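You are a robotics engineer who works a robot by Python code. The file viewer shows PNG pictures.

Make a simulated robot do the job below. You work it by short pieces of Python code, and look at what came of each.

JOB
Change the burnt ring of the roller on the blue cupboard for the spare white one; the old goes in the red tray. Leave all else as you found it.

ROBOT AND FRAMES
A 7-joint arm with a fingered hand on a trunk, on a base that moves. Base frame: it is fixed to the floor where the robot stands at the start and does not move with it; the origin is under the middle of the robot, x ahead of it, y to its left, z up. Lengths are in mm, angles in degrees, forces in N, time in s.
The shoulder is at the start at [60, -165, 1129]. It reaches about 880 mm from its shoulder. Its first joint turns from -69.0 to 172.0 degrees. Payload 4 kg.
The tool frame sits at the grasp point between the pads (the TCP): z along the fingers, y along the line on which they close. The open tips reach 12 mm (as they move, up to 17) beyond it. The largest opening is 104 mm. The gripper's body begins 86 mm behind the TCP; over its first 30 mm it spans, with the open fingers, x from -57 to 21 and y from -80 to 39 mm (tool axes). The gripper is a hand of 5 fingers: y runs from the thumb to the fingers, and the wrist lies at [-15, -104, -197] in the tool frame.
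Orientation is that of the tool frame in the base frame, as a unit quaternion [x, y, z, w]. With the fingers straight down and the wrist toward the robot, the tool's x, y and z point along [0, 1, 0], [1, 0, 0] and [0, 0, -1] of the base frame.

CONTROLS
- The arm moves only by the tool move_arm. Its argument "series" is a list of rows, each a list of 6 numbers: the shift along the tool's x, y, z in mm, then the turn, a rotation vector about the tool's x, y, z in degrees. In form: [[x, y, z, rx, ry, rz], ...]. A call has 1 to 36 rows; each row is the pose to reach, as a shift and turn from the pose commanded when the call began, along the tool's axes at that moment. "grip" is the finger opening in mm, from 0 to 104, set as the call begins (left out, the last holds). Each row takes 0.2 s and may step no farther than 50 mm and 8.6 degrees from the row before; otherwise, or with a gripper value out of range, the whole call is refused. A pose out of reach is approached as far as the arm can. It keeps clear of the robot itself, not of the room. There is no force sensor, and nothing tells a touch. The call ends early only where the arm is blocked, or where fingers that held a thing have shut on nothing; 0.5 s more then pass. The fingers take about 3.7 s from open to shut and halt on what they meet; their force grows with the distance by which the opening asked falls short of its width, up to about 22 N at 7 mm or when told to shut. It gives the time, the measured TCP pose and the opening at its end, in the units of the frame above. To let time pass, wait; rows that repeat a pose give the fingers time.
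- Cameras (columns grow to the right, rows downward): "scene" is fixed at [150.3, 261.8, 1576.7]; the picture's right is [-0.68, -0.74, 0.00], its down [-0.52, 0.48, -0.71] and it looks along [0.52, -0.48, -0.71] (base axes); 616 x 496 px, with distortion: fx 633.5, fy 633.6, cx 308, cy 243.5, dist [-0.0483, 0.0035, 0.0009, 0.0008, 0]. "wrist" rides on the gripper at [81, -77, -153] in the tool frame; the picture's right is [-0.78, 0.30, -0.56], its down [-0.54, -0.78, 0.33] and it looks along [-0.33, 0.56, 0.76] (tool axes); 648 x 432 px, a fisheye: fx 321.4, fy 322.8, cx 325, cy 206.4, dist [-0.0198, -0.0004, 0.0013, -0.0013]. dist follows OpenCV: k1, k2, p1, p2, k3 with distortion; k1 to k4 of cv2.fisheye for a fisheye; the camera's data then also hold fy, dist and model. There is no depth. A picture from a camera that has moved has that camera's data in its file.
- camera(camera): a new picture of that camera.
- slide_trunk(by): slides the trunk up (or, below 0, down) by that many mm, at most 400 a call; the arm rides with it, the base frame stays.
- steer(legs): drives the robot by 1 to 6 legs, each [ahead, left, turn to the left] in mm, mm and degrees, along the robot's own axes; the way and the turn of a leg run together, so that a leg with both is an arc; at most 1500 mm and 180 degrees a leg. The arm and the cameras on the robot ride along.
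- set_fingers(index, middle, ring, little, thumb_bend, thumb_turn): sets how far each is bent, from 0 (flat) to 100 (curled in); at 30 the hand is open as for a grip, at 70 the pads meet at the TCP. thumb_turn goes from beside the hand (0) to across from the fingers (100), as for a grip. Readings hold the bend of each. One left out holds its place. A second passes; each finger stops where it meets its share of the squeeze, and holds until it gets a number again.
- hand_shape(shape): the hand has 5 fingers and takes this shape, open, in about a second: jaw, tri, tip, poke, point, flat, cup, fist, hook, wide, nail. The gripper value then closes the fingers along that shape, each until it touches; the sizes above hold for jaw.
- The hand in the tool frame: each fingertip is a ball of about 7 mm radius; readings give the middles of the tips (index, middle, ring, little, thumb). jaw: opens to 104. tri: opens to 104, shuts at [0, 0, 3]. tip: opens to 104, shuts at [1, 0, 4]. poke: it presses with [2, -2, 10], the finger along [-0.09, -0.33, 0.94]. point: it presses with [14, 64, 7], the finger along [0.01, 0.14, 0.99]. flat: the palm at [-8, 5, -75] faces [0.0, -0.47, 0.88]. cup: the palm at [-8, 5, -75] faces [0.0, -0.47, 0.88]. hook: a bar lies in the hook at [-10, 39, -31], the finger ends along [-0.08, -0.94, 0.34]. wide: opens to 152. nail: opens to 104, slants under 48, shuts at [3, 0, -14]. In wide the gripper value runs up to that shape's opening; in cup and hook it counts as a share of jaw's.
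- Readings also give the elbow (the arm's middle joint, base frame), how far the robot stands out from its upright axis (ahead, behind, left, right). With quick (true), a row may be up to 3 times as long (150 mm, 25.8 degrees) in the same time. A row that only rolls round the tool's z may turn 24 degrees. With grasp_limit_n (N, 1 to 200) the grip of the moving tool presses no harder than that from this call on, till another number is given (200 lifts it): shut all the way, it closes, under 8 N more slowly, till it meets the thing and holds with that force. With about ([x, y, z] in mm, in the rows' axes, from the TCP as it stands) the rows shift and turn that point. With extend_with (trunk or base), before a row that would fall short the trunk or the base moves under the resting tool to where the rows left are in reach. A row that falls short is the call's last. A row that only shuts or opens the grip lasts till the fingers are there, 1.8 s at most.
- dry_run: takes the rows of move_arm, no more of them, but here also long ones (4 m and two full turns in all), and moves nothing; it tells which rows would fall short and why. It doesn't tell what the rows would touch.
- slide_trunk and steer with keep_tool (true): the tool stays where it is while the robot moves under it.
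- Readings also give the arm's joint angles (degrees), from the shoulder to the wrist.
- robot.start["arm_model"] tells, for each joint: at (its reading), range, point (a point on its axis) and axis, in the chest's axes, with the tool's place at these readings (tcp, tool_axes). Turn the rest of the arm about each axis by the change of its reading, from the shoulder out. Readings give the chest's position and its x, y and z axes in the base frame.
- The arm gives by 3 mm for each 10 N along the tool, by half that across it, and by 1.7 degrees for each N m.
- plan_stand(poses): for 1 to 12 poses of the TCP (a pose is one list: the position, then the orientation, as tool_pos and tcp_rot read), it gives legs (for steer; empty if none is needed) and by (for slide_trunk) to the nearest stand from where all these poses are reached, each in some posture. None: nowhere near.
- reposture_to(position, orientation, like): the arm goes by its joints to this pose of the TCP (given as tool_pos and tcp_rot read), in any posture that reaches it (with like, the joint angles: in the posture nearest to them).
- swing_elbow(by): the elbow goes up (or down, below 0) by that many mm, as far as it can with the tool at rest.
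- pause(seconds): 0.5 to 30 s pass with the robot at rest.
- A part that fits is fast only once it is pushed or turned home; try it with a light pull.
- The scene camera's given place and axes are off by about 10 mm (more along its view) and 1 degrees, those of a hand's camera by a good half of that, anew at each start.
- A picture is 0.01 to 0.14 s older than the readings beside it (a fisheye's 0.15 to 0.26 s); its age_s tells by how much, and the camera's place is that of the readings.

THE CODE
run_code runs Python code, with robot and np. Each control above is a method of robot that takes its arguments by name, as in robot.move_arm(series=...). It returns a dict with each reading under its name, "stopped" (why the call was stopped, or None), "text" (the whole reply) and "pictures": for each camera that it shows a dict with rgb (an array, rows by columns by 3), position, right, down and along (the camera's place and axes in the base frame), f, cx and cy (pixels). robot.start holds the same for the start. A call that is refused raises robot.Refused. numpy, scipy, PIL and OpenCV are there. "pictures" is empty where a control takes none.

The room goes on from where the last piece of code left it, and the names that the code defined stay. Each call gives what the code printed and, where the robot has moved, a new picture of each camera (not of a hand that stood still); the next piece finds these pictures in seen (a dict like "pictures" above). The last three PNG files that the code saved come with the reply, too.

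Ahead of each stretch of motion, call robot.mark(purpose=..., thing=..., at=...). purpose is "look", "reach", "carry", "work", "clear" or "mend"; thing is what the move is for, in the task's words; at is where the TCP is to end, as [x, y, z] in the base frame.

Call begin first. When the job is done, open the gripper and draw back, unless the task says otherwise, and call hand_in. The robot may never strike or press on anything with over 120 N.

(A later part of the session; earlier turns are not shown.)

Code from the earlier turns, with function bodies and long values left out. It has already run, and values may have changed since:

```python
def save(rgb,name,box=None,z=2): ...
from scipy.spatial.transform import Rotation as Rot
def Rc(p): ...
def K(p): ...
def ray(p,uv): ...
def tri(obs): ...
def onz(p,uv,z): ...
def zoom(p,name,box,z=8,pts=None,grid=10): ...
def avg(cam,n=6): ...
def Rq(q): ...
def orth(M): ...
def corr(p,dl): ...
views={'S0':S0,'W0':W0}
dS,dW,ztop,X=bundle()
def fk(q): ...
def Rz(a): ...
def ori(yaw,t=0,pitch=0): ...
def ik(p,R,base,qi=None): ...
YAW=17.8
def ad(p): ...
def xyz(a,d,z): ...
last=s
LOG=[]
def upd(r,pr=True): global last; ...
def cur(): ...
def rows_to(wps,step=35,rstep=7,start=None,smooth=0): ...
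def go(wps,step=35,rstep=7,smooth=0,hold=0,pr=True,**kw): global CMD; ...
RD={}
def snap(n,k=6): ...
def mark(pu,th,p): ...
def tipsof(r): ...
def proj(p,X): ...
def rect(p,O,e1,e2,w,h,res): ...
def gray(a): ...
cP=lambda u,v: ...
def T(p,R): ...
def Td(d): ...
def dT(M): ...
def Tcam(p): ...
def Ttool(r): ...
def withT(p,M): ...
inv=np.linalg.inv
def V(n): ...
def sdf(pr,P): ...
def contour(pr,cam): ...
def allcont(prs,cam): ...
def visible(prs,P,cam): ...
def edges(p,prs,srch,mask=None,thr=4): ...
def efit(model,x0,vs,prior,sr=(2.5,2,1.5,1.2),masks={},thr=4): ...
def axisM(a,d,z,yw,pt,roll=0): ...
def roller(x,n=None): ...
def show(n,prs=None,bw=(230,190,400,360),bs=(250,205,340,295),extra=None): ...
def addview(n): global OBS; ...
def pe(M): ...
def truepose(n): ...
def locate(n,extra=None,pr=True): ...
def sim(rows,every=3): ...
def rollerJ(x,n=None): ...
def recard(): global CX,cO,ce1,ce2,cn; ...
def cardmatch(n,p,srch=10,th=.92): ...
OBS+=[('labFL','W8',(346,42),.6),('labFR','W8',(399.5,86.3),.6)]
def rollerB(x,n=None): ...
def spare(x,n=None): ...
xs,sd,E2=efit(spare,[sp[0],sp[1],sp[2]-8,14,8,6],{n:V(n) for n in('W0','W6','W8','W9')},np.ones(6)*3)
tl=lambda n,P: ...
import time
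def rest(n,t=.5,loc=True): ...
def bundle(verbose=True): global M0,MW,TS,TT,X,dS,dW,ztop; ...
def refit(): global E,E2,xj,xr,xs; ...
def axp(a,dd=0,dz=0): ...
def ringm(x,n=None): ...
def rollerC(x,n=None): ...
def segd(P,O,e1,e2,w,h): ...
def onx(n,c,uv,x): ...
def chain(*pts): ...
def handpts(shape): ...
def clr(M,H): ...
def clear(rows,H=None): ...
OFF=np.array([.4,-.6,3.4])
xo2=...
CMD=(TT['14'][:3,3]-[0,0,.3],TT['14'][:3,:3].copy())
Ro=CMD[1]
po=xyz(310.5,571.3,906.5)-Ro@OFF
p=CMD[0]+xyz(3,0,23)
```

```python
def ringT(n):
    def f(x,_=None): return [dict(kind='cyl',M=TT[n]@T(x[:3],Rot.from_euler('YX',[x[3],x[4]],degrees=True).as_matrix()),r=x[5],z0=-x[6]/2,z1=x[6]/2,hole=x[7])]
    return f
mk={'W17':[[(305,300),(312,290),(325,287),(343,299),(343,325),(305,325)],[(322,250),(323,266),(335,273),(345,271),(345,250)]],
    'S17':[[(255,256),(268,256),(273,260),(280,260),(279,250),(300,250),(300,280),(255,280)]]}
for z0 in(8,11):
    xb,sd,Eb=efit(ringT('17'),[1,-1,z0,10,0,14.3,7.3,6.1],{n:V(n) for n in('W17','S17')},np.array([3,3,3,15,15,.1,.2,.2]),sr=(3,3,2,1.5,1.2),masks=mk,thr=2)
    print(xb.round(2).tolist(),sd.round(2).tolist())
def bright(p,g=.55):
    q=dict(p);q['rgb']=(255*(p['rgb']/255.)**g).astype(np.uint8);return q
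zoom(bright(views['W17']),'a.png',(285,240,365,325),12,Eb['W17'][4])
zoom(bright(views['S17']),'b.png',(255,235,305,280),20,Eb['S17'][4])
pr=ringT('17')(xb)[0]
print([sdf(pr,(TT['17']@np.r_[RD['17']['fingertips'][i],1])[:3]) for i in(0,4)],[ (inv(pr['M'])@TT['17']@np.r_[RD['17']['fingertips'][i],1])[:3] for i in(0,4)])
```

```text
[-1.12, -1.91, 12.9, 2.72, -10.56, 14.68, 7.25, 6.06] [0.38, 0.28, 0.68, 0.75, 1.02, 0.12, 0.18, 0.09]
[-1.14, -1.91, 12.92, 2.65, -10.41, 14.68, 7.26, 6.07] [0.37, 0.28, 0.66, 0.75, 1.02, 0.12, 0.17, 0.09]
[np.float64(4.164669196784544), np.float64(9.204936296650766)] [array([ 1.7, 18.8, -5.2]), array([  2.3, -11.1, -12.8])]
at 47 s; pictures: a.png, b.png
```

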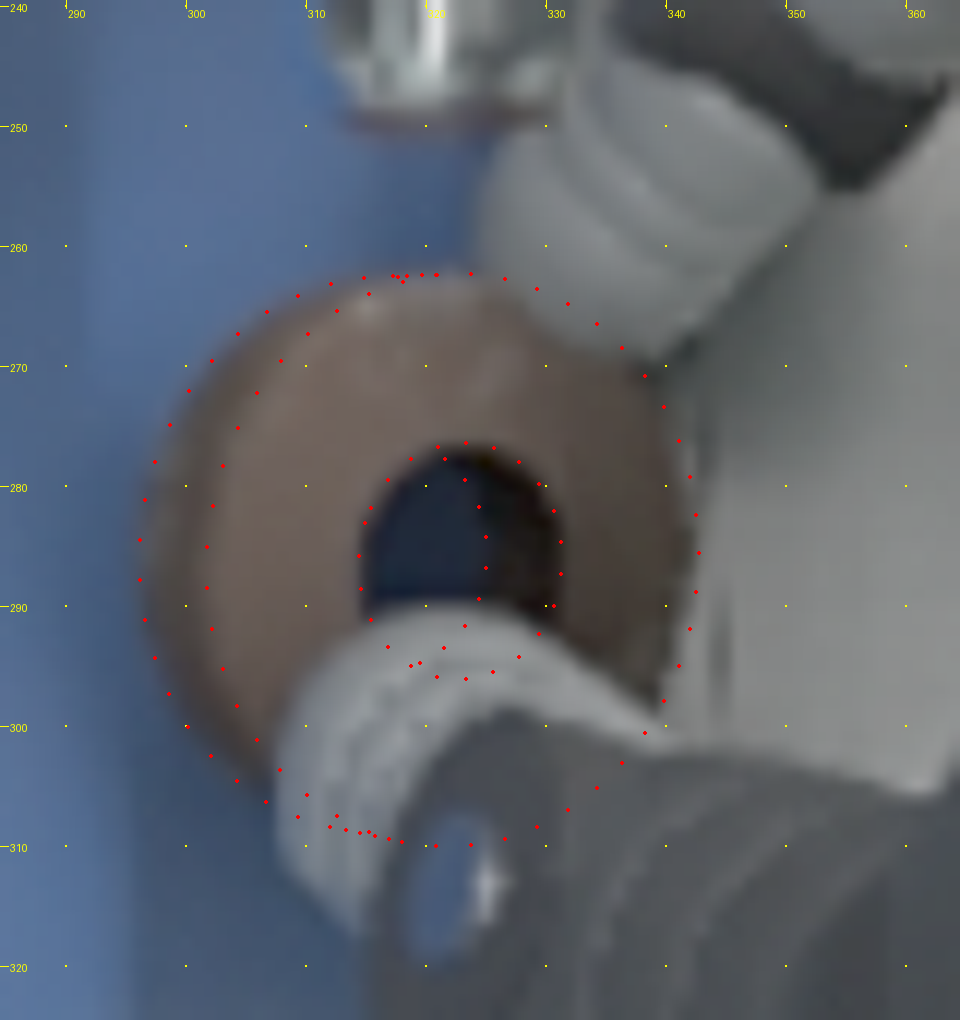

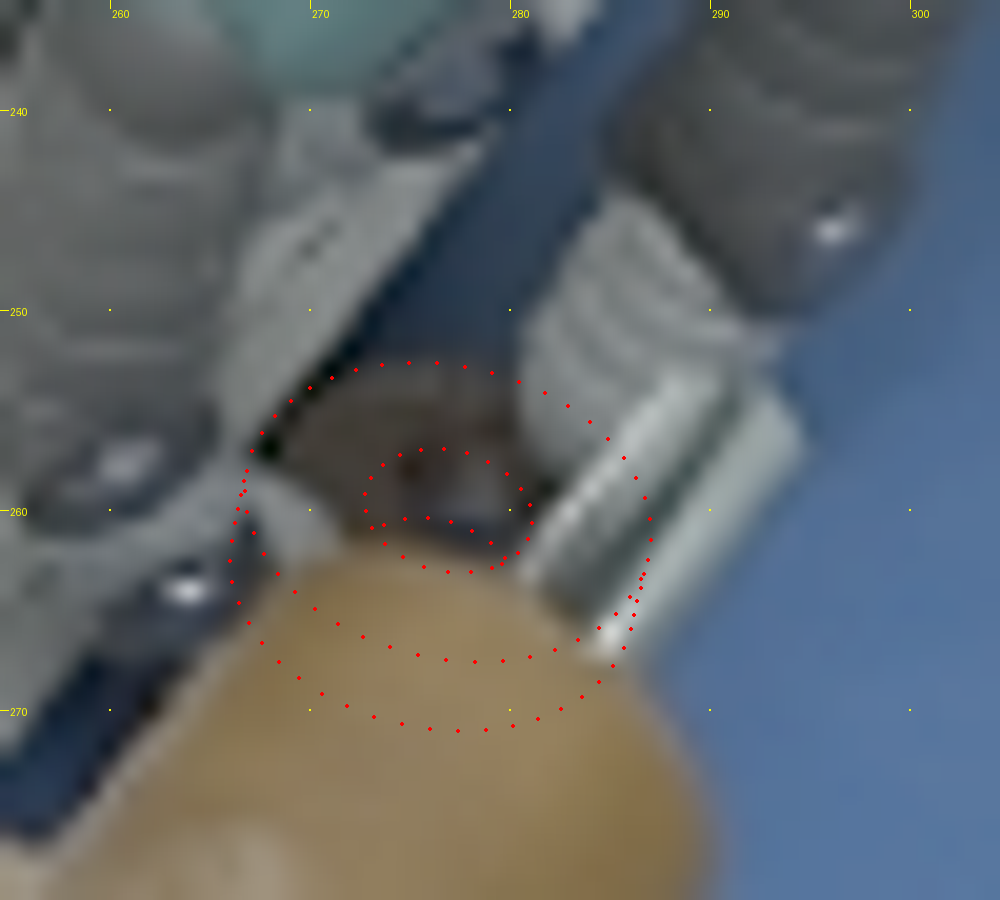

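```python
for z0,tx in((6,-10),(8,0),(10,-15)):
    xb,sd,Eb=efit(ringT('17'),[-1.1+(12.9-z0)*.5,-1.9-(12.9-z0)*.45,z0,3,tx,14.3,7.2,6.05],{'W17':bright(V('W17'))},np.array([5,5,5,15,15,.005,.01,.01]),sr=(2,2,1.5,1.2),masks=mk,thr=2)
    pr=ringT('17')(xb)[0]
    print(xb.round(2).tolist(),sd.round(2).tolist(),[round(float(sdf(pr,(TT['17']@np.r_[RD['17']['fingertips'][i],1])[:3])),1) for i in(0,4)],[ (inv(pr['M'])@TT['17']@np.r_[RD['17']['fingertips'][i],1])[:3] for i in(0,4)])
zoom(bright(views['W17']),'a.png',(285,240,365,325),12,Eb['W17'][4])
P,_=allcont([pr],V('S17')['position'])
zoom(bright(views['S17']),'b.png',(255,235,305,280),20,proj(V('S17'),P[visible([pr],P,V('S17')['position'])]))
for r in LOG[-6:]: print(r['clock'],r['finger_gap'],r['fingertips'][0],r['fingertips'][4],r['bend'])
```

```text
[0.36, -2.98, 10.33, 2.57, -11.83, 14.3, 7.2, 6.05] [0.37, 0.35, 0.74, 0.68, 1.01, 0.01, 0.01, 0.01] [5.1, 6.8] [array([ 0.1, 19.4, -2.1]), array([  0.7, -10.2, -10.4])]
[0.34, -2.95, 10.4, 2.57, -11.81, 14.3, 7.2, 6.05] [0.37, 0.35, 0.74, 0.66, 0.97, 0.01, 0.01, 0.01] [5.1, 6.9] [array([ 0.1, 19.4, -2.2]), array([  0.7, -10.2, -10.5])]
[0.29, -2.92, 10.47, 2.5, -11.89, 14.3, 7.2, 6.05] [0.37, 0.35, 0.74, 0.68, 1.01, 0.01, 0.01, 0.01] [5.1, 7.0] [array([ 0.2, 19.4, -2.2]), array([  0.8, -10.2, -10.6])]
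42.3 37.5 [0.9, 25.5, 3.9] [-0.6, -26.3, 2.1] [55.0, 93.0, 95.0, 96.0, 55.0, 100.0]
42.8 38.2 [0.9, 25.5, 3.9] [-0.6, -26.3, 2.1] [55.0, 93.0, 95.0, 96.0, 55.0, 100.0]
44.5 22.7 [0.0, 21.0, 4.4] [0.5, -18.0, 2.4] [58.0, 95.0, 97.0, 98.0, 61.0, 100.0]
45.0 22.5 [0.0, 21.0, 4.4] [0.5, -18.0, 2.4] [58.0, 98.0, 99.0, 100.0, 61.0, 100.0]
46.3 19.6 [0.2, 15.6, 4.3] [0.7, -15.1, 2.2] [63.0, 100.0, 100.0, 100.0, 62.0, 100.0]
46.8 19.6 [0.2, 15.6, 4.3] [0.7, -15.1, 2.2] [63.0, 100.0, 100.0, 100.0, 62.0, 100.0]
at 47 s; pictures: a.png, b.png
```

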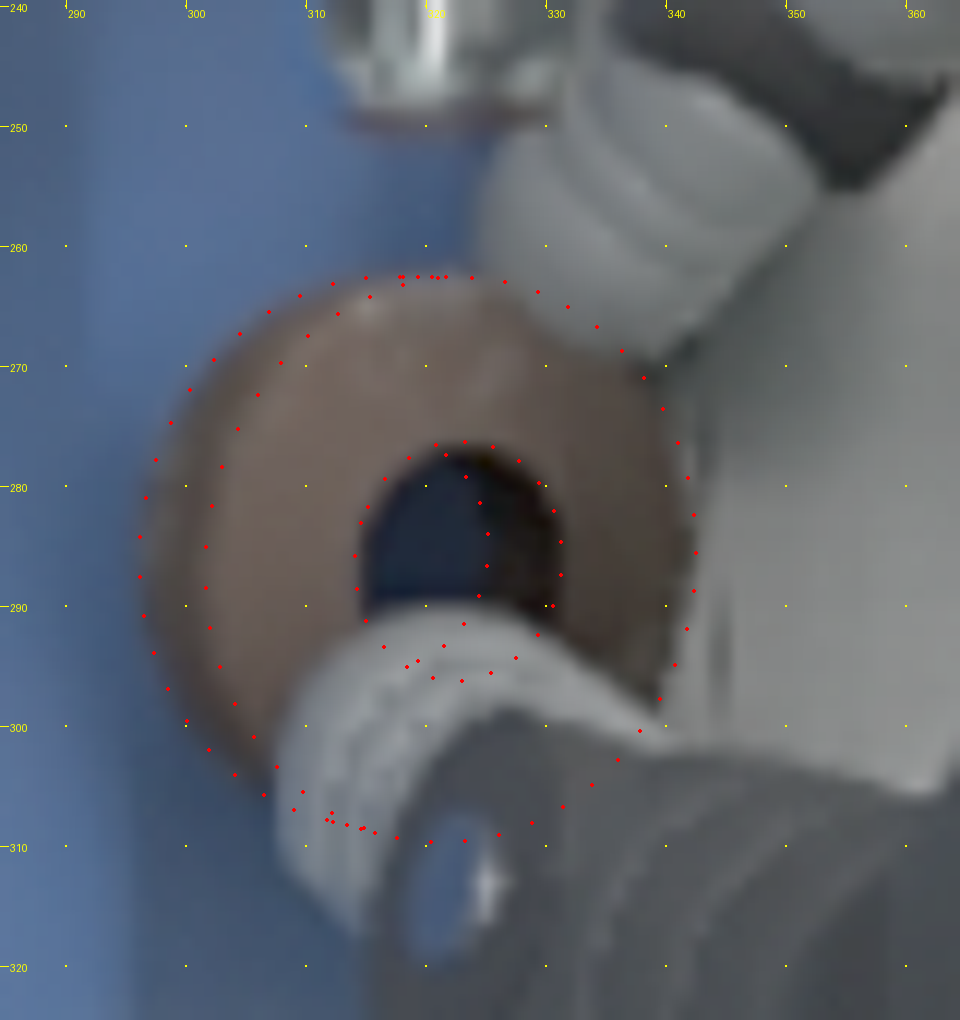

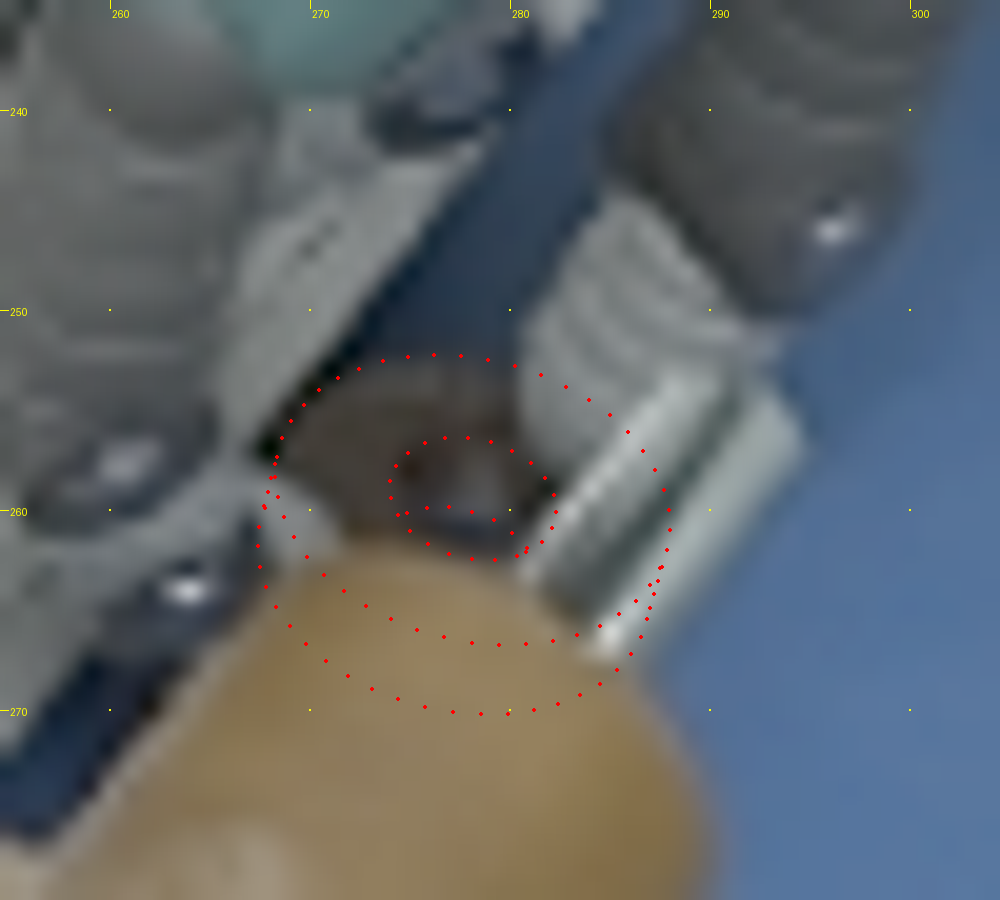

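```python
CMD=(TT['17'][:3,3]+[0,0,1.2],TT['17'][:3,:3].copy())
Rt=ori(YAW+30,-3)
wp=[(xyz(345,562,940),ori(YAW+60,-8),20),(xyz(440,560,953),ori(YAW+50,-6),30),(xyz(490,700,956),ori(YAW+38,-4),30),(xyz(476,835,958),Rt,30),(xyz(468,846,945),Rt,15),(xyz(468,847,922),Rt,8)]
rows=rows_to(wp,smooth=1);m=clear(rows);dr=robot.dry_run(series=rows)['text'];print(dr)
if m.min()>3 and dr.startswith('every'):
    mark('carry','burnt ring',wp[-1][0])
    go(wp,smooth=1);rest('18',loc=False)
    zoom(bright(views['W18']),'a.png',(285,240,365,325),12,Eb['W17'][4])
```

```text
card [19, 25, 29, 32, 34, 34, 32, 37, 47, 58, 71, 82, 60, 42, 30, 27, 28, 30, 32, 33]
roller [19, 24, 34, 58, 85, 110, 134, 159, 181, 187, 193, 200, 210, 223, 235, 240, 239, 235, 233, 231]
cradle [22, 40, 66, 95, 123, 145, 163, 183, 205, 227, 229, 230, 233, 240, 247, 249, 247, 243, 240, 238]
top [22, 27, 32, 36, 39, 42, 43, 43, 44, 44, 45, 45, 46, 46, 45, 39, 31, 22, 16, 11]
wall [304, 308, 310, 310, 307, 293, 269, 242, 214, 187, 159, 130, 102, 73, 48, 33, 27, 26, 25, 25]
block [112, 101, 85, 71, 60, 41, 27, 18, 23, 41, 62, 86, 110, 135, 157, 169, 172, 168, 163, 159]
every row is in reach
fingertips at the last pose, as now bent (base frame): [[960.0, -174.0, 919.0], [951.0, -191.0, 980.0], [962.0, -204.0, 988.0], [970.0, -213.0, 995.0], [939.0, -198.0, 921.0]]
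t 51.8 ad [466.8 847.5 922. ] dyaw,pitch,tilt [30.11, -0.09, -2.79] gap 18.0 stop None q [85.6, 29.0, -108.9, 69.2, 78.8, -33.3, 18.7] elb [ 699.  515. 1234.]
t 52.3 ad [467.  847.6 922. ] dyaw,pitch,tilt [30.11, -0.09, -2.79] gap 18.0 stop None q [85.6, 29.0, -109.0, 69.2, 78.8, -33.3, 18.7] elb [ 699.  515. 1234.]
camread ([467.4, 846.72, 923.33], [30.24, -0.1, -2.81]) [0.2, 15.6, 4.3] [0.4, -15.3, 2.4]
at 52 s; pictures: scene, wrist, a.png
```

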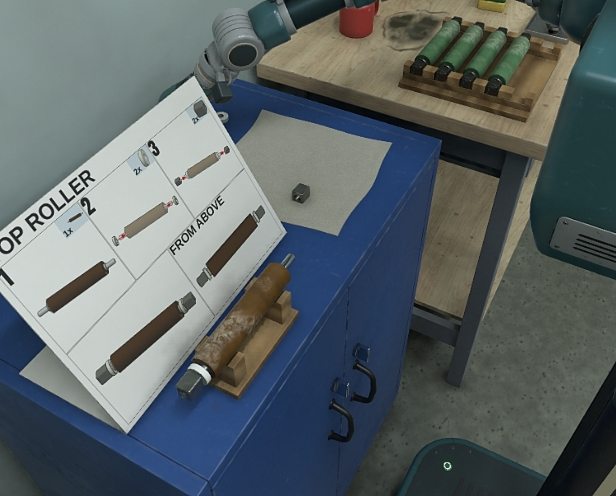

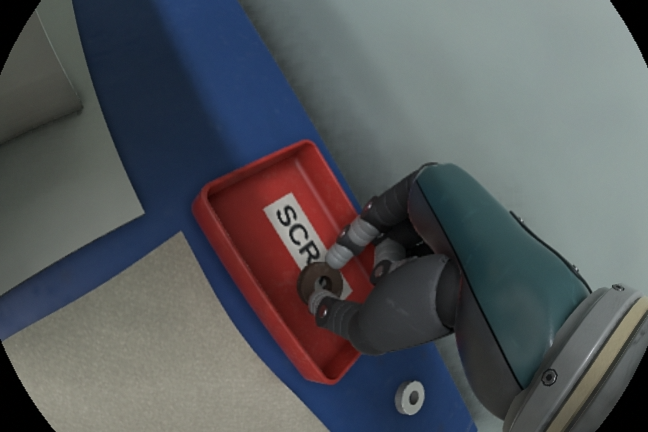

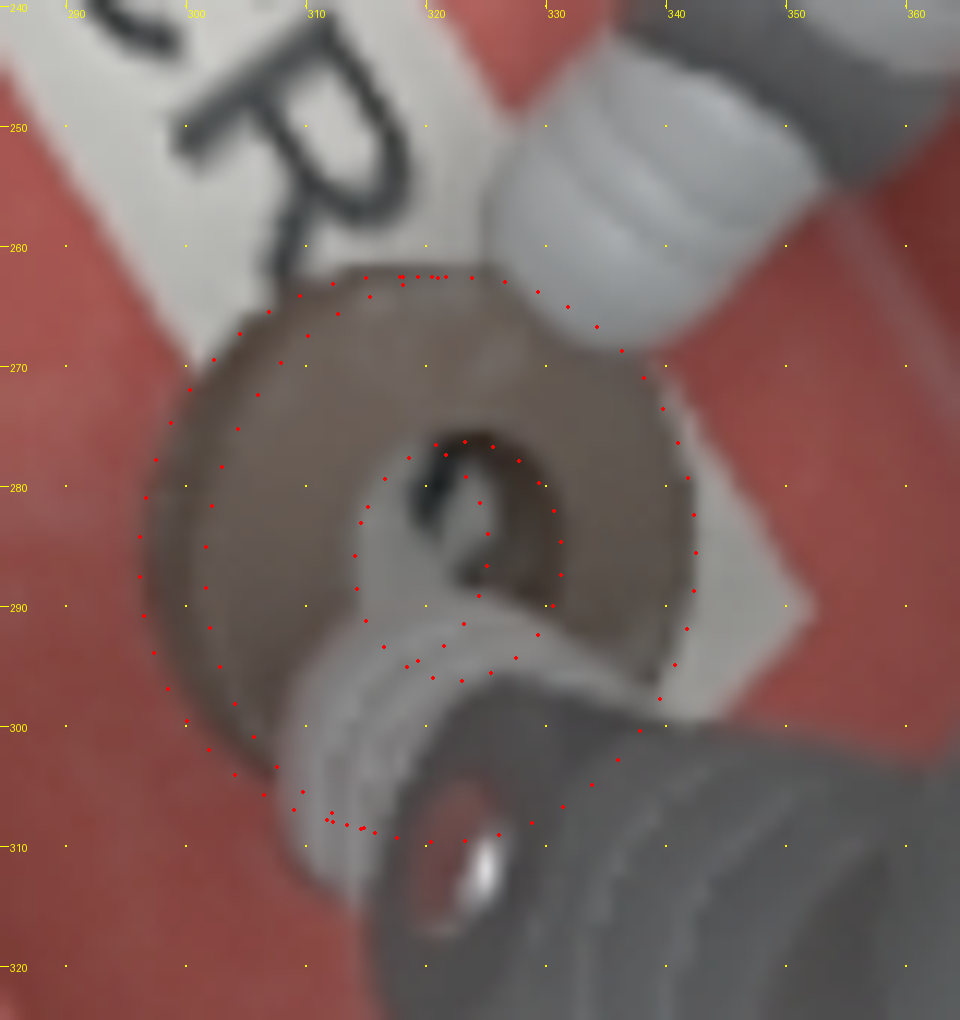

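```python
xs1,sd,E2=efit(spare,xs,{'W18':V('W18')},np.array([3,3,.05,.1,.2,.3]),sr=(4,3,2,1.2));print(xs.round(2).tolist(),xs1.round(2).tolist())
Rs=ori(YAW+22,-20)
ps=xyz(594.3,866,907.5)-Rs@OFF
wp=[(xyz(468,846,950),ori(YAW+30,-3),15),(xyz(545,856,962),ori(YAW+25,-14),30),(ps+[0,0,36],Rs,25),(ps+[0,0,20],Rs,12)]
rows=rows_to(wp,smooth=1);m=clear(rows);dr=robot.dry_run(series=rows)['text'];print(dr)
if m.min()>3 and dr.startswith('every'):
    mark('clear','burnt ring',CMD[0])
    go([(CMD[0]-[0,0,1.5],CMD[1])],grip=38)
    mark('reach','spare white ring',ps)
    go(wp,smooth=1);rest('19',loc=False)
    show('19',spare(xs),bs=(180,60,270,150))
```

```text
[594.28, 866.06, 900.0, 14.37, 7.24, 5.73] [595.17, 866.14, 900.0, 14.43, 7.45, 5.97]
card [31, 32, 38, 51, 67, 84, 97, 105, 107]
roller [234, 242, 248, 255, 262, 270, 273, 275, 274]
cradle [242, 250, 258, 266, 275, 284, 288, 290, 289]
top [20, 31, 41, 46, 48, 44, 36, 27, 20]
wall [25, 25, 26, 26, 25, 23, 21, 20, 19]
block [167, 175, 178, 176, 171, 165, 157, 152, 147]
every row is in reach
fingertips at the last pose, as now bent (base frame): [[1019.0, -290.0, 928.0], [996.0, -292.0, 988.0], [1003.0, -304.0, 1000.0], [1009.0, -311.0, 1010.0], [995.0, -310.0, 929.0]]
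t 53.0 ad [466.6 847.5 922.6] dyaw,pitch,tilt [30.11, -0.09, -2.79] gap 21.0 stop None q [85.4, 29.0, -109.0, 69.1, 78.7, -33.2, 18.8] elb [ 698.  514. 1236.]
t 55.2 ad [591.4 865.3 931.3] dyaw,pitch,tilt [21.98, 0.04, -19.99] gap 39.6 stop None q [89.8, 35.4, -116.3, 73.0, 56.0, -37.8, 34.7] elb [ 732.  497. 1258.]
t 55.8 ad [591.5 865.2 931.5] dyaw,pitch,tilt [21.98, 0.04, -19.99] gap 39.6 stop None q [89.8, 35.4, -116.2, 73.0, 56.0, -37.8, 34.7] elb [ 732.  497. 1258.]
camread ([591.35, 862.9, 930.07], [21.86, -0.05, -19.93]) [0.5, 25.2, 3.7] [0.3, -27.8, 3.2]
at 56 s; pictures: scene, wrist, a.png, b.png
```

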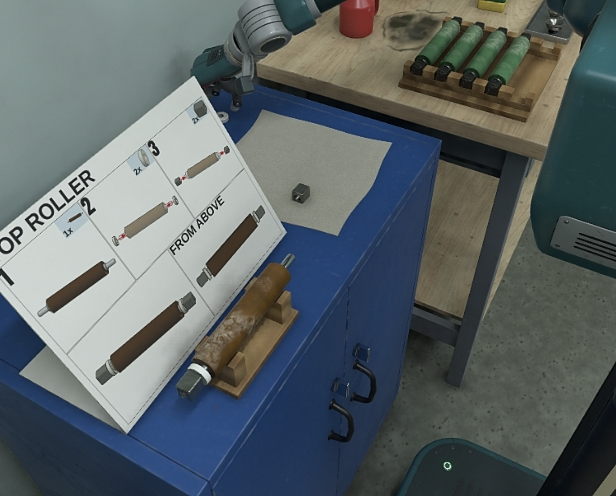

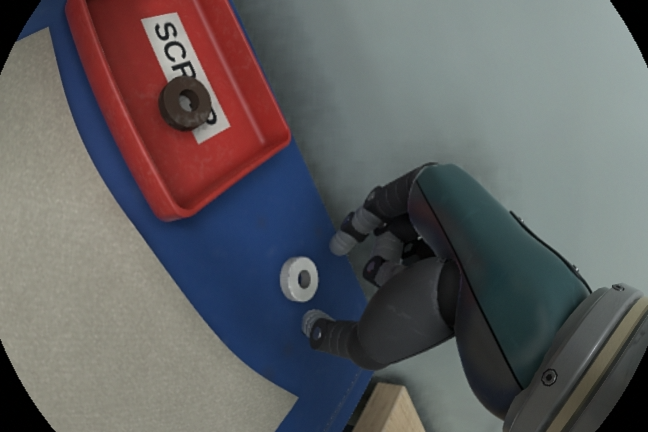

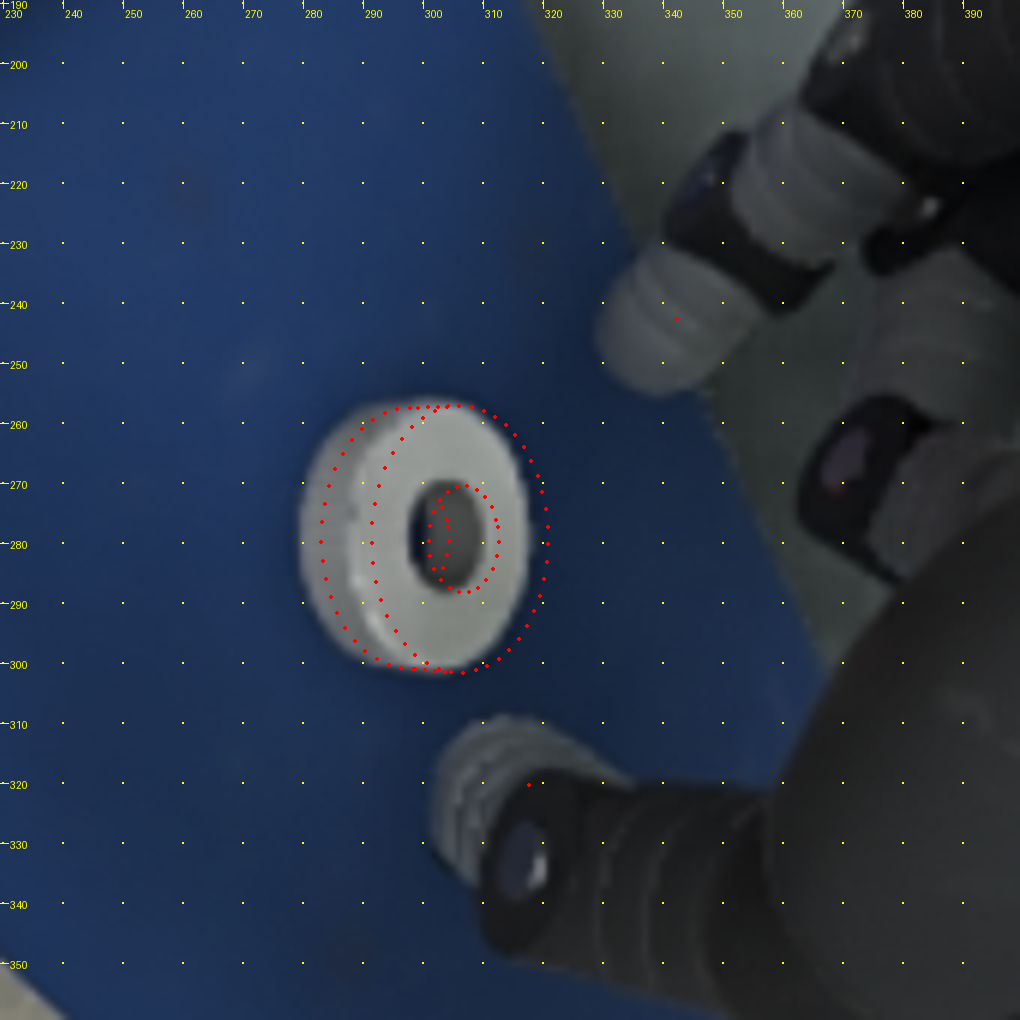

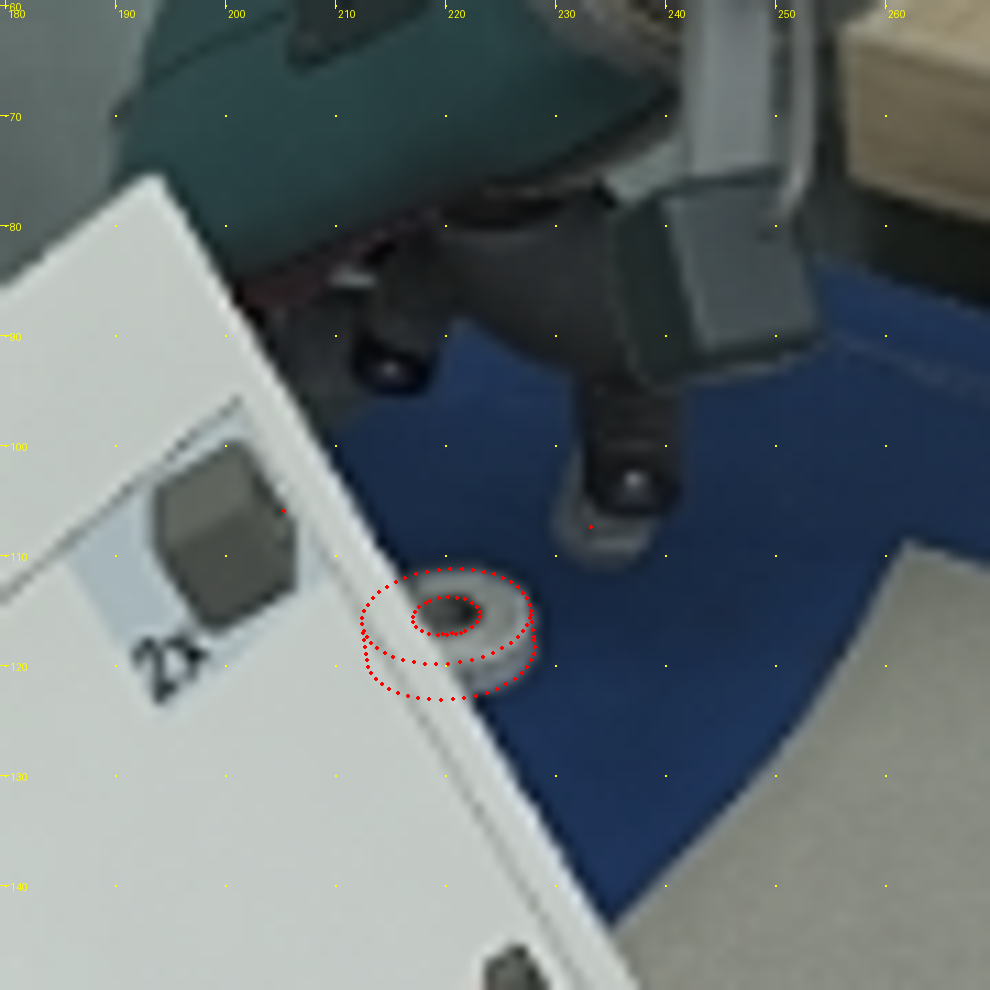

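```python
kk=['labFL','labFR','clothFL','clothFR','spare']
zoom(views['W19'],'a.png',(30,0,250,160),5,proj(V('W19'),[X[k] for k in kk]))
zoom(views['W19'],'b.png',(270,360,420,430),7,proj(V('W19'),[X[k] for k in kk+['table','cupFR']]))
zoom(views['W18'],'c.png',(160,170,440,430),4,proj(V('W18'),[X[k] for k in kk]))
```

```text
at 56 s; pictures: a.png, b.png, c.png
```

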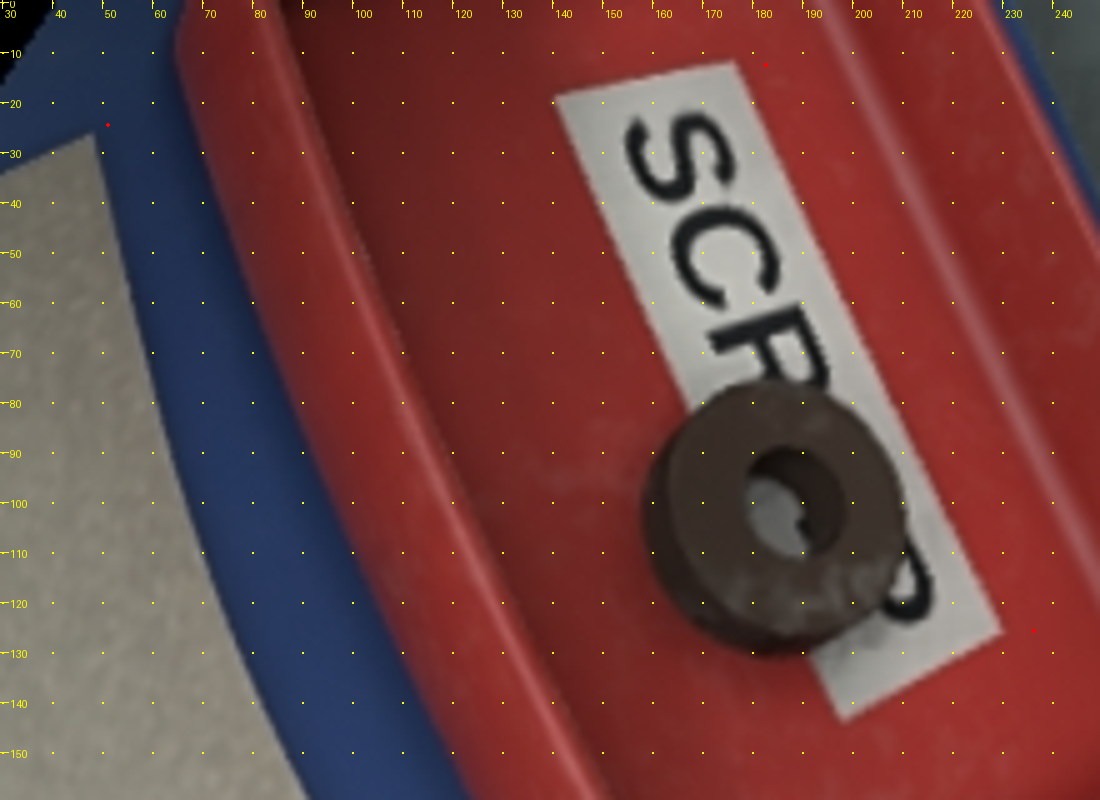

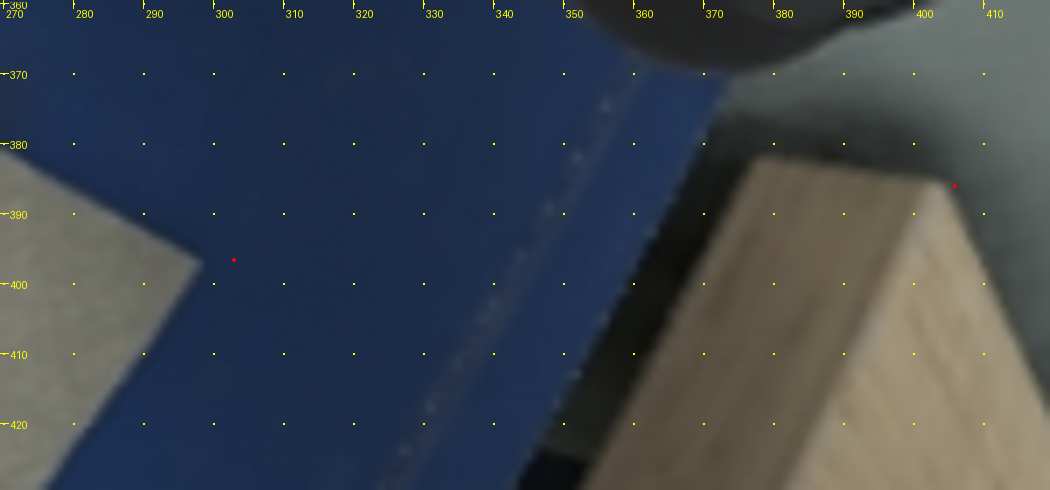

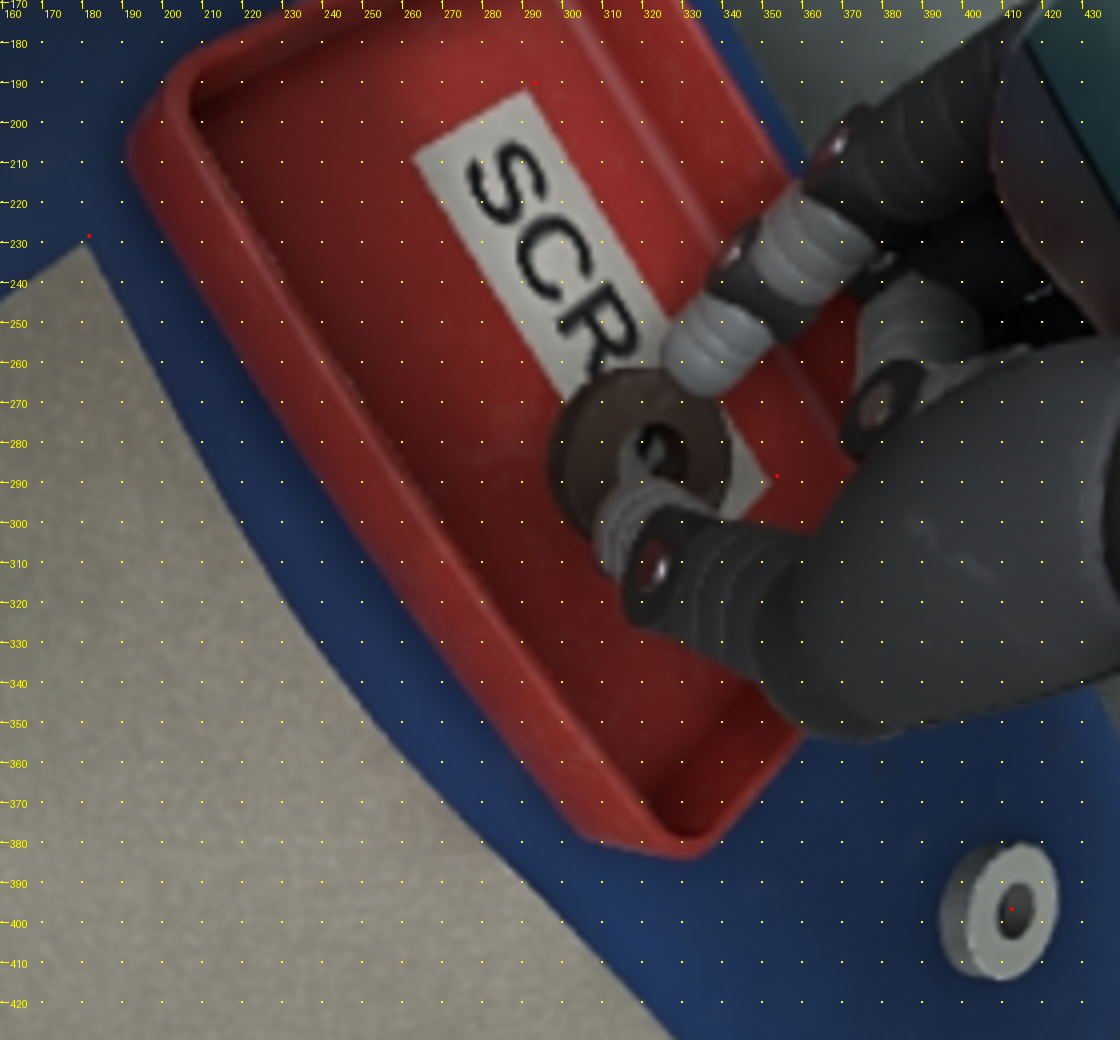

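```python
OBS+=[(k,'W19',uv,.5) for k,uv in {'labFL':(176.4,11.5),'labFR':(230.3,125.8),'clothFL':(48.2,25.8),'clothFR':(298.8,397),'table':(403.5,385.2),'spare':(303.8,278.7),'labNL':(140,18.7)}.items()]
OBS+=[(k,'W18',uv,.5) for k,uv in {'labFL':(291,191.6),'labFR':(352.7,290.3),'clothFL':(181,230.5),'spare':(413.2,397.2),'labNL':(262.2,208.8)}.items()]
for n in('12','13','14'): addview(n)
t0=time.time();refit();print(time.time()-t0)
sp=ad(X['spare'])
xs,sd,E2=efit(spare,[sp[0],sp[1],sp[2]-7.5,14.3,7.5,6],{n:V(n) for n in('W18','W19','W8','W12')},np.ones(6)*3);print(xs.round(2).tolist(),sd.round(2).tolist())
print(pe(TT['19']),pe(T(*CMD)));print([pe(TT[n]) for n in('12','13','14','18')])
```

```text
matches 25
matches 25
matches 22
0 tool [0.13, 0.82, 0.19, -0.06, 0.02, -0.03] cam [-0.13, -1.03, 0.18, 0.1, -0.03, 0.09]
1 tool [0.19, -0.28, 0.99, 0.17, 0.1, 0.09] cam [1.02, 0.58, 0.74, 0.11, 0.1, 0.01]
2 tool [-2.09, 0.39, 0.62, -0.02, -0.12, -0.06] cam [-0.79, 0.34, 0.47, 0.06, 0.02, -0.04]
3 tool [-0.22, 1.03, 0.97, 0.05, -0.03, -0.05] cam [0.26, 0.05, 1.5, 0.06, -0.01, -0.02]
4 tool [1.52, -0.55, 0.35, -0.01, -0.04, -0.05] cam [0.52, -0.57, -0.41, -0.01, 0.04, -0.04]
6 tool [0.9, 0.76, -0.48, 0.06, -0.01, 0.02] cam [2.64, 0.65, 0.3, 0.0, 0.07, -0.05]
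8 tool [0.95, 0.26, -1.08, 0.01, 0.05, 0.06] cam [-0.47, 0.15, 0.47, 0.01, -0.02, -0.06]
9 tool [0.13, -0.44, -3.97, 0.03, -0.05, 0.04] cam [-0.42, 0.37, -3.95, -0.01, -0.12, 0.06]
10 tool [0.26, 0.15, 0.02, -0.0, -0.02, -0.04] cam [0.72, 0.68, -0.2, -0.04, -0.04, 0.04]
12 tool [-0.55, -0.84, -0.02, 0.05, 0.05, 0.04] cam [0.36, 0.03, -0.51, -0.05, -0.04, 0.0]
13 tool [-0.37, 0.09, 0.54, -0.04, 0.01, -0.01] cam [-0.36, -0.57, -0.52, 0.01, 0.02, 0.02]
14 tool [-0.55, 0.43, 0.66, -0.03, 0.04, 0.04] cam [-0.3, -0.34, -0.15, 0.04, -0.02, -0.04]
18 tool [0.29, -0.23, -0.62, -0.01, -0.01, -0.05] cam [0.45, 0.67, 0.88, 0.01, 0.03, 0.07]
19 tool [0.23, -1.15, 0.17, -0.03, 0.01, 0.08] cam [-1.02, 0.82, -0.67, 0.03, -0.03, -0.06]
dS [-1.54, -6.49, 1.72, -0.43, -0.02, 0.6] dW [-2.86, -7.28, 0.38, 0.38, 0.12, -0.02] top 900.3 sd [1.27, 1.22, 1.38, 0.08, 0.09, 0.08, 0.29, 0.29, 0.39, 0.06, 0.06, 0.07, 0.74]
[('c30', 'W10', [0.2, 1.5]), ('0', 0, 'W', [0.8, 0.1]), ('0', 1, 'W', [0.1, -1.4]), ('0', 2, 'W', [0.6, 0.4]), ('0', 4, 'W', [0.5, 0.6]), ('0', 0, 'S', [0.8, 0.5]), ('0', 1, 'S', [-0.5, -0.0]), ('0', 2, 'S', [0.4, -0.1]), ('0', 4, 'S', [-0.7, -0.4]), ('2', 0, 'W', [0.5, -0.7]), ('2', 4, 'W', [0.8, 0.8]), ('2', 0, 'S', [-0.2, -0.1]), ('2', 4, 'S', [-0.7, -0.6]), ('3', 0, 'W', [0.8, -0.9]), ('3', 4, 'W', [-0.3, 0.1]), ('3', 0, 'S', [0.7, -0.6]), ('3', 4, 'S', [0.7, -0.7]), ('8', 0, 'W', [-0.5, 1.0]), ('8', 4, 'W', [0.3, -1.2]), ('9', 0, 'W', [-0.2, -0.0]), ('9', 4, 'W', [0.3, -0.6]), ('9', 0, 'S', [-0.3, 0.0]), ('9', 4, 'S', [-1.1, 0.3]), ('10', 0, 'W', [0.9, 0.0]), ('10', 4, 'W', [-0.3, -0.3]), ('10', 0, 'S', [0.0, 0.2]), ('10', 4, 'S', [-0.1, 0.5])]
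plane rms 0.08
{'d': 538.39, 'z': 959.4, 'yaw': -0.08, 'pitch': 0.17, 'rb': 18.1, 'b0': 98.68, 'b1': 268.46, 'rr': 14.0, 'R0': 274.96, 'R1': 282.83, 'L0': 85.14, 'L1': 93.09, 'hb': 10.15, 'B1': 307.19, 'BL': 59.96, 'rollR': -0.2, 'rollL': -0.26, 'rrL': 14.47, 'rj': 5.83, 'J1': 301.47}
[593.9, 865.87, 899.79, 14.37, 7.22, 5.73] [0.28, 0.43, 0.25, 0.06, 0.1, 0.1]
12.527825117111206
[593.16, 865.43, 900.34, 14.33, 7.37, 5.91] [0.09, 0.1, 0.12, 0.04, 0.08, 0.06]
([591.78, 864.07, 931.26], [21.91, -0.01, -19.97]) ([593.35, 866.26, 930.83], [22.0, 0.0, -20.0])
[([316.75, 539.91, 960.33], [0.11, -0.01, 59.89]), ([461.51, 649.69, 994.77], [12.28, -0.55, 18.51]), ([316.64, 571.46, 931.02], [61.93, -0.03, -7.67]), ([466.81, 847.27, 922.6], [30.16, -0.1, -2.8])]
at 56 s; pictures: none, as the robot has not moved
```

```python
CMD=(TT['19'][:3,3].copy(),TT['19'][:3,:3].copy());Rs=CMD[1]
ps=xyz(593.2,865.4,906.9)-Rs@np.array([.4,.3,4.0])
mark('reach','spare white ring',ps)
go([(ps+[0,0,8],Rs,7),(ps,Rs,4)]);rest('20',loc=False)
def relfit(n,x0,mk,th=3):
    # ring lying flat: its place in the tool frame, with the tool's orientation from the readings
    Mt=T((Ttool(RD[n])[:3,3]+truepose(n)[:3,3])/2,orth(Ttool(RD[n])[:3,:3]+truepose(n)[:3,:3]));TT[n]=Mt
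    x,sd,E=efit(spare,x0,{'W'+n:V('W'+n)},np.array([3,3,.5,.02,.05,.05]),sr=(4,3,2,1.2),masks=mk,thr=th)
    print(pe(Mt),x.round(2).tolist(),sd.round(2).tolist(),'top centre in tool',tl(n,xyz(x[0],x[1],x[2]+7.4)));return x
xq=relfit('20',xs,{})
show('20',spare(xq),bw=(270,210,390,345),bs=(180,60,270,150))
```

```text
t 56.9 ad [593.5 867.5 911.2] dyaw,pitch,tilt [22.0, -0.11, -20.04] gap 39.5 stop None q [87.2, 34.3, -115.9, 70.1, 54.9, -36.0, 34.9] elb [ 728.  498. 1247.]
t 57.4 ad [593.5 867.2 911.1] dyaw,pitch,tilt [21.93, -0.28, -19.83] gap 39.7 stop None q [87.2, 34.3, -115.9, 70.1, 54.8, -35.9, 35.0] elb [ 725.  496. 1244.]
camread ([593.03, 867.15, 912.22], [21.92, -0.28, -19.95]) [0.5, 25.2, 3.7] [0.3, -26.6, 3.2]
([593.27, 867.17, 911.66], [21.92, -0.28, -19.89]) [593.62, 865.78, 900.07, 14.32, 7.37, 5.99] [0.24, 0.29, 0.31, 0.02, 0.05, 0.08] top centre in tool [ 1.6 -1.4  3.9]
at 57 s; pictures: scene, wrist, a.png, b.png
```

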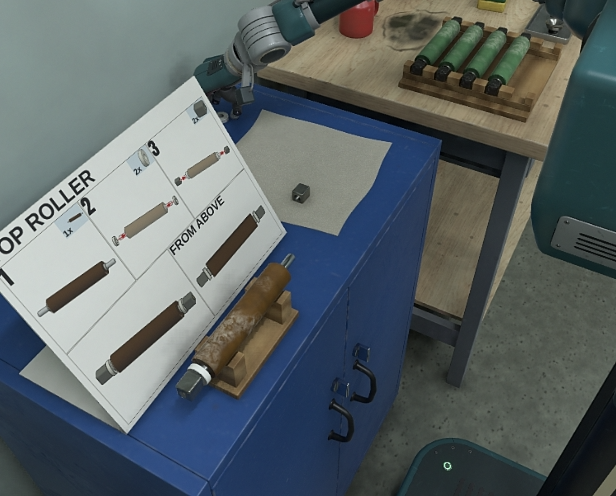

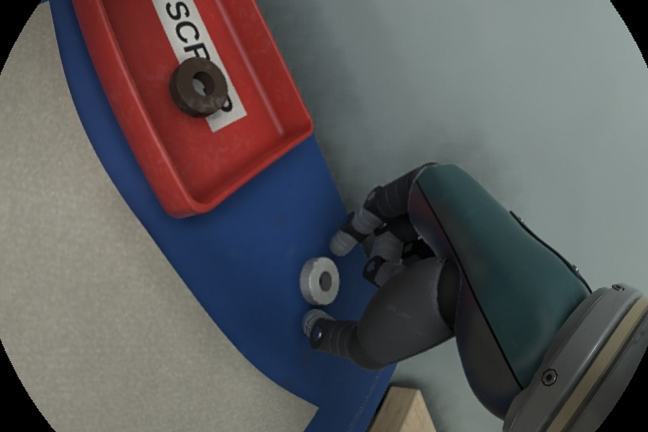

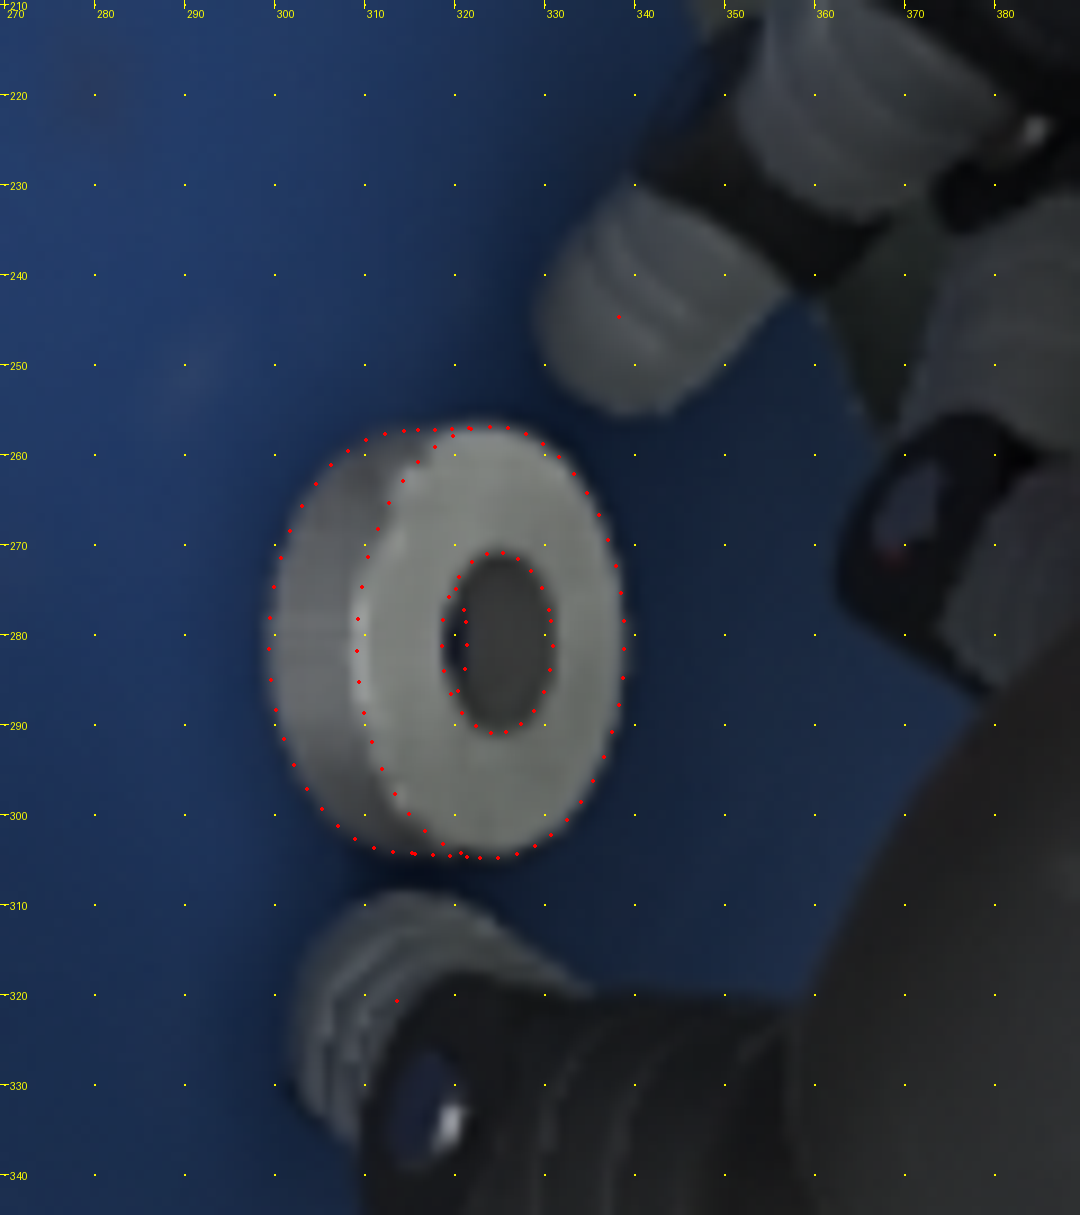

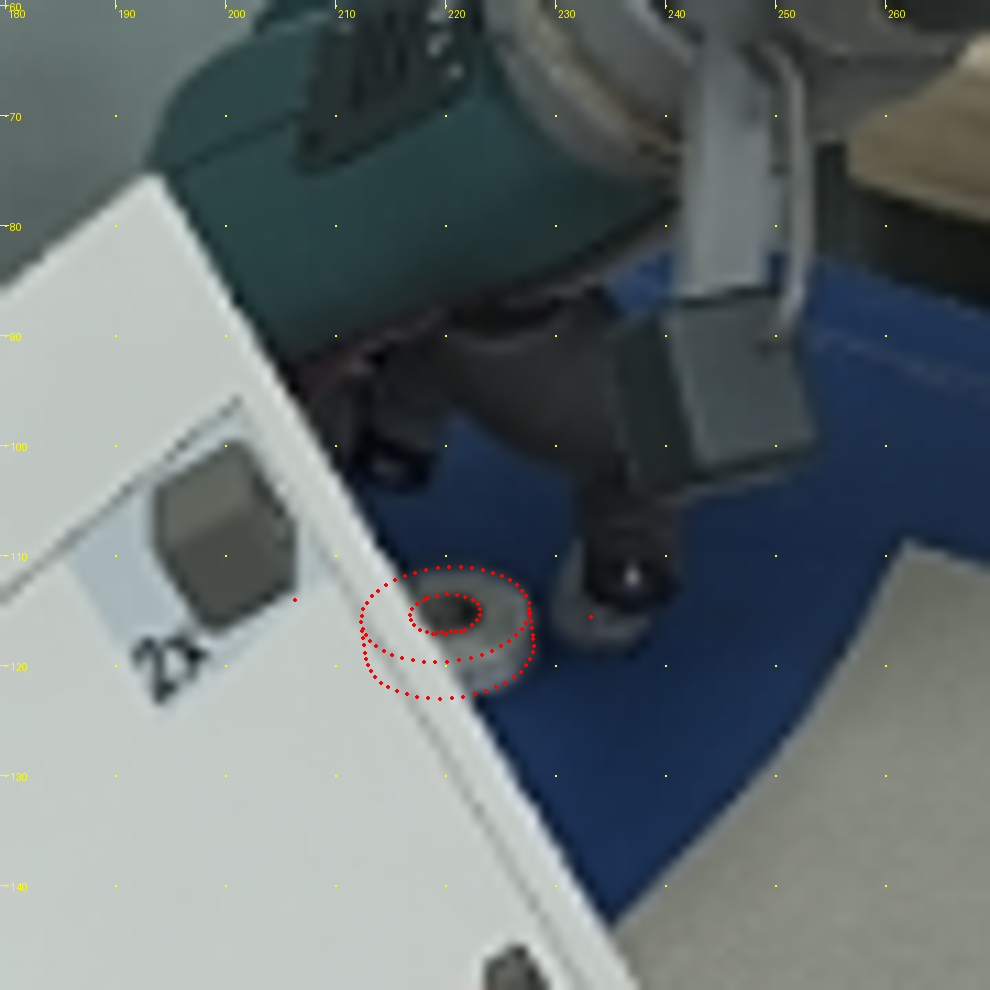

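```python
hx=ori(YAW+22)[:,0];hy=ori(YAW+22)[:,1]
p=CMD[0]+1.5*hx-.8*hy+[0,0,-.2]
mark('reach','spare white ring',p)
go([(p,CMD[1])],grip=0,hold=6,grasp_limit_n=5);rest('21',loc=False)
mkW=[[(303,305),(310,293),(325,289),(343,302),(343,330),(303,330)],[(322,240),(323,260),(335,268),(348,266),(348,240)]]
xq2=relfit('21',xq,{'W21':mkW})
show('21',spare(xq2),bw=(270,210,390,345),bs=(180,60,270,150))
```

```text
t 59.2 ad [592.4 867.  913. ] dyaw,pitch,tilt [21.84, -0.08, -19.95] gap 21.6 stop None q [87.2, 34.3, -115.8, 70.3, 54.5, -36.2, 35.2] elb [ 725.  496. 1244.]
t 59.7 ad [592.4 867.  913. ] dyaw,pitch,tilt [21.84, -0.08, -19.95] gap 21.6 stop None q [87.2, 34.3, -115.8, 70.3, 54.6, -36.2, 35.2] elb [ 725.  496. 1244.]
camread ([591.87, 866.95, 912.87], [21.93, -0.18, -20.04]) [-0.2, 19.9, 4.2] [-1.4, -18.9, 3.1]
([592.14, 866.98, 912.94], [21.88, -0.13, -19.99]) [592.93, 866.3, 901.56, 14.32, 7.38, 6.01] [0.36, 0.45, 0.47, 0.02, 0.05, 0.05] top centre in tool [ 0.9 -0.9  3.9]
at 60 s; pictures: scene, wrist, a.png, b.png
```

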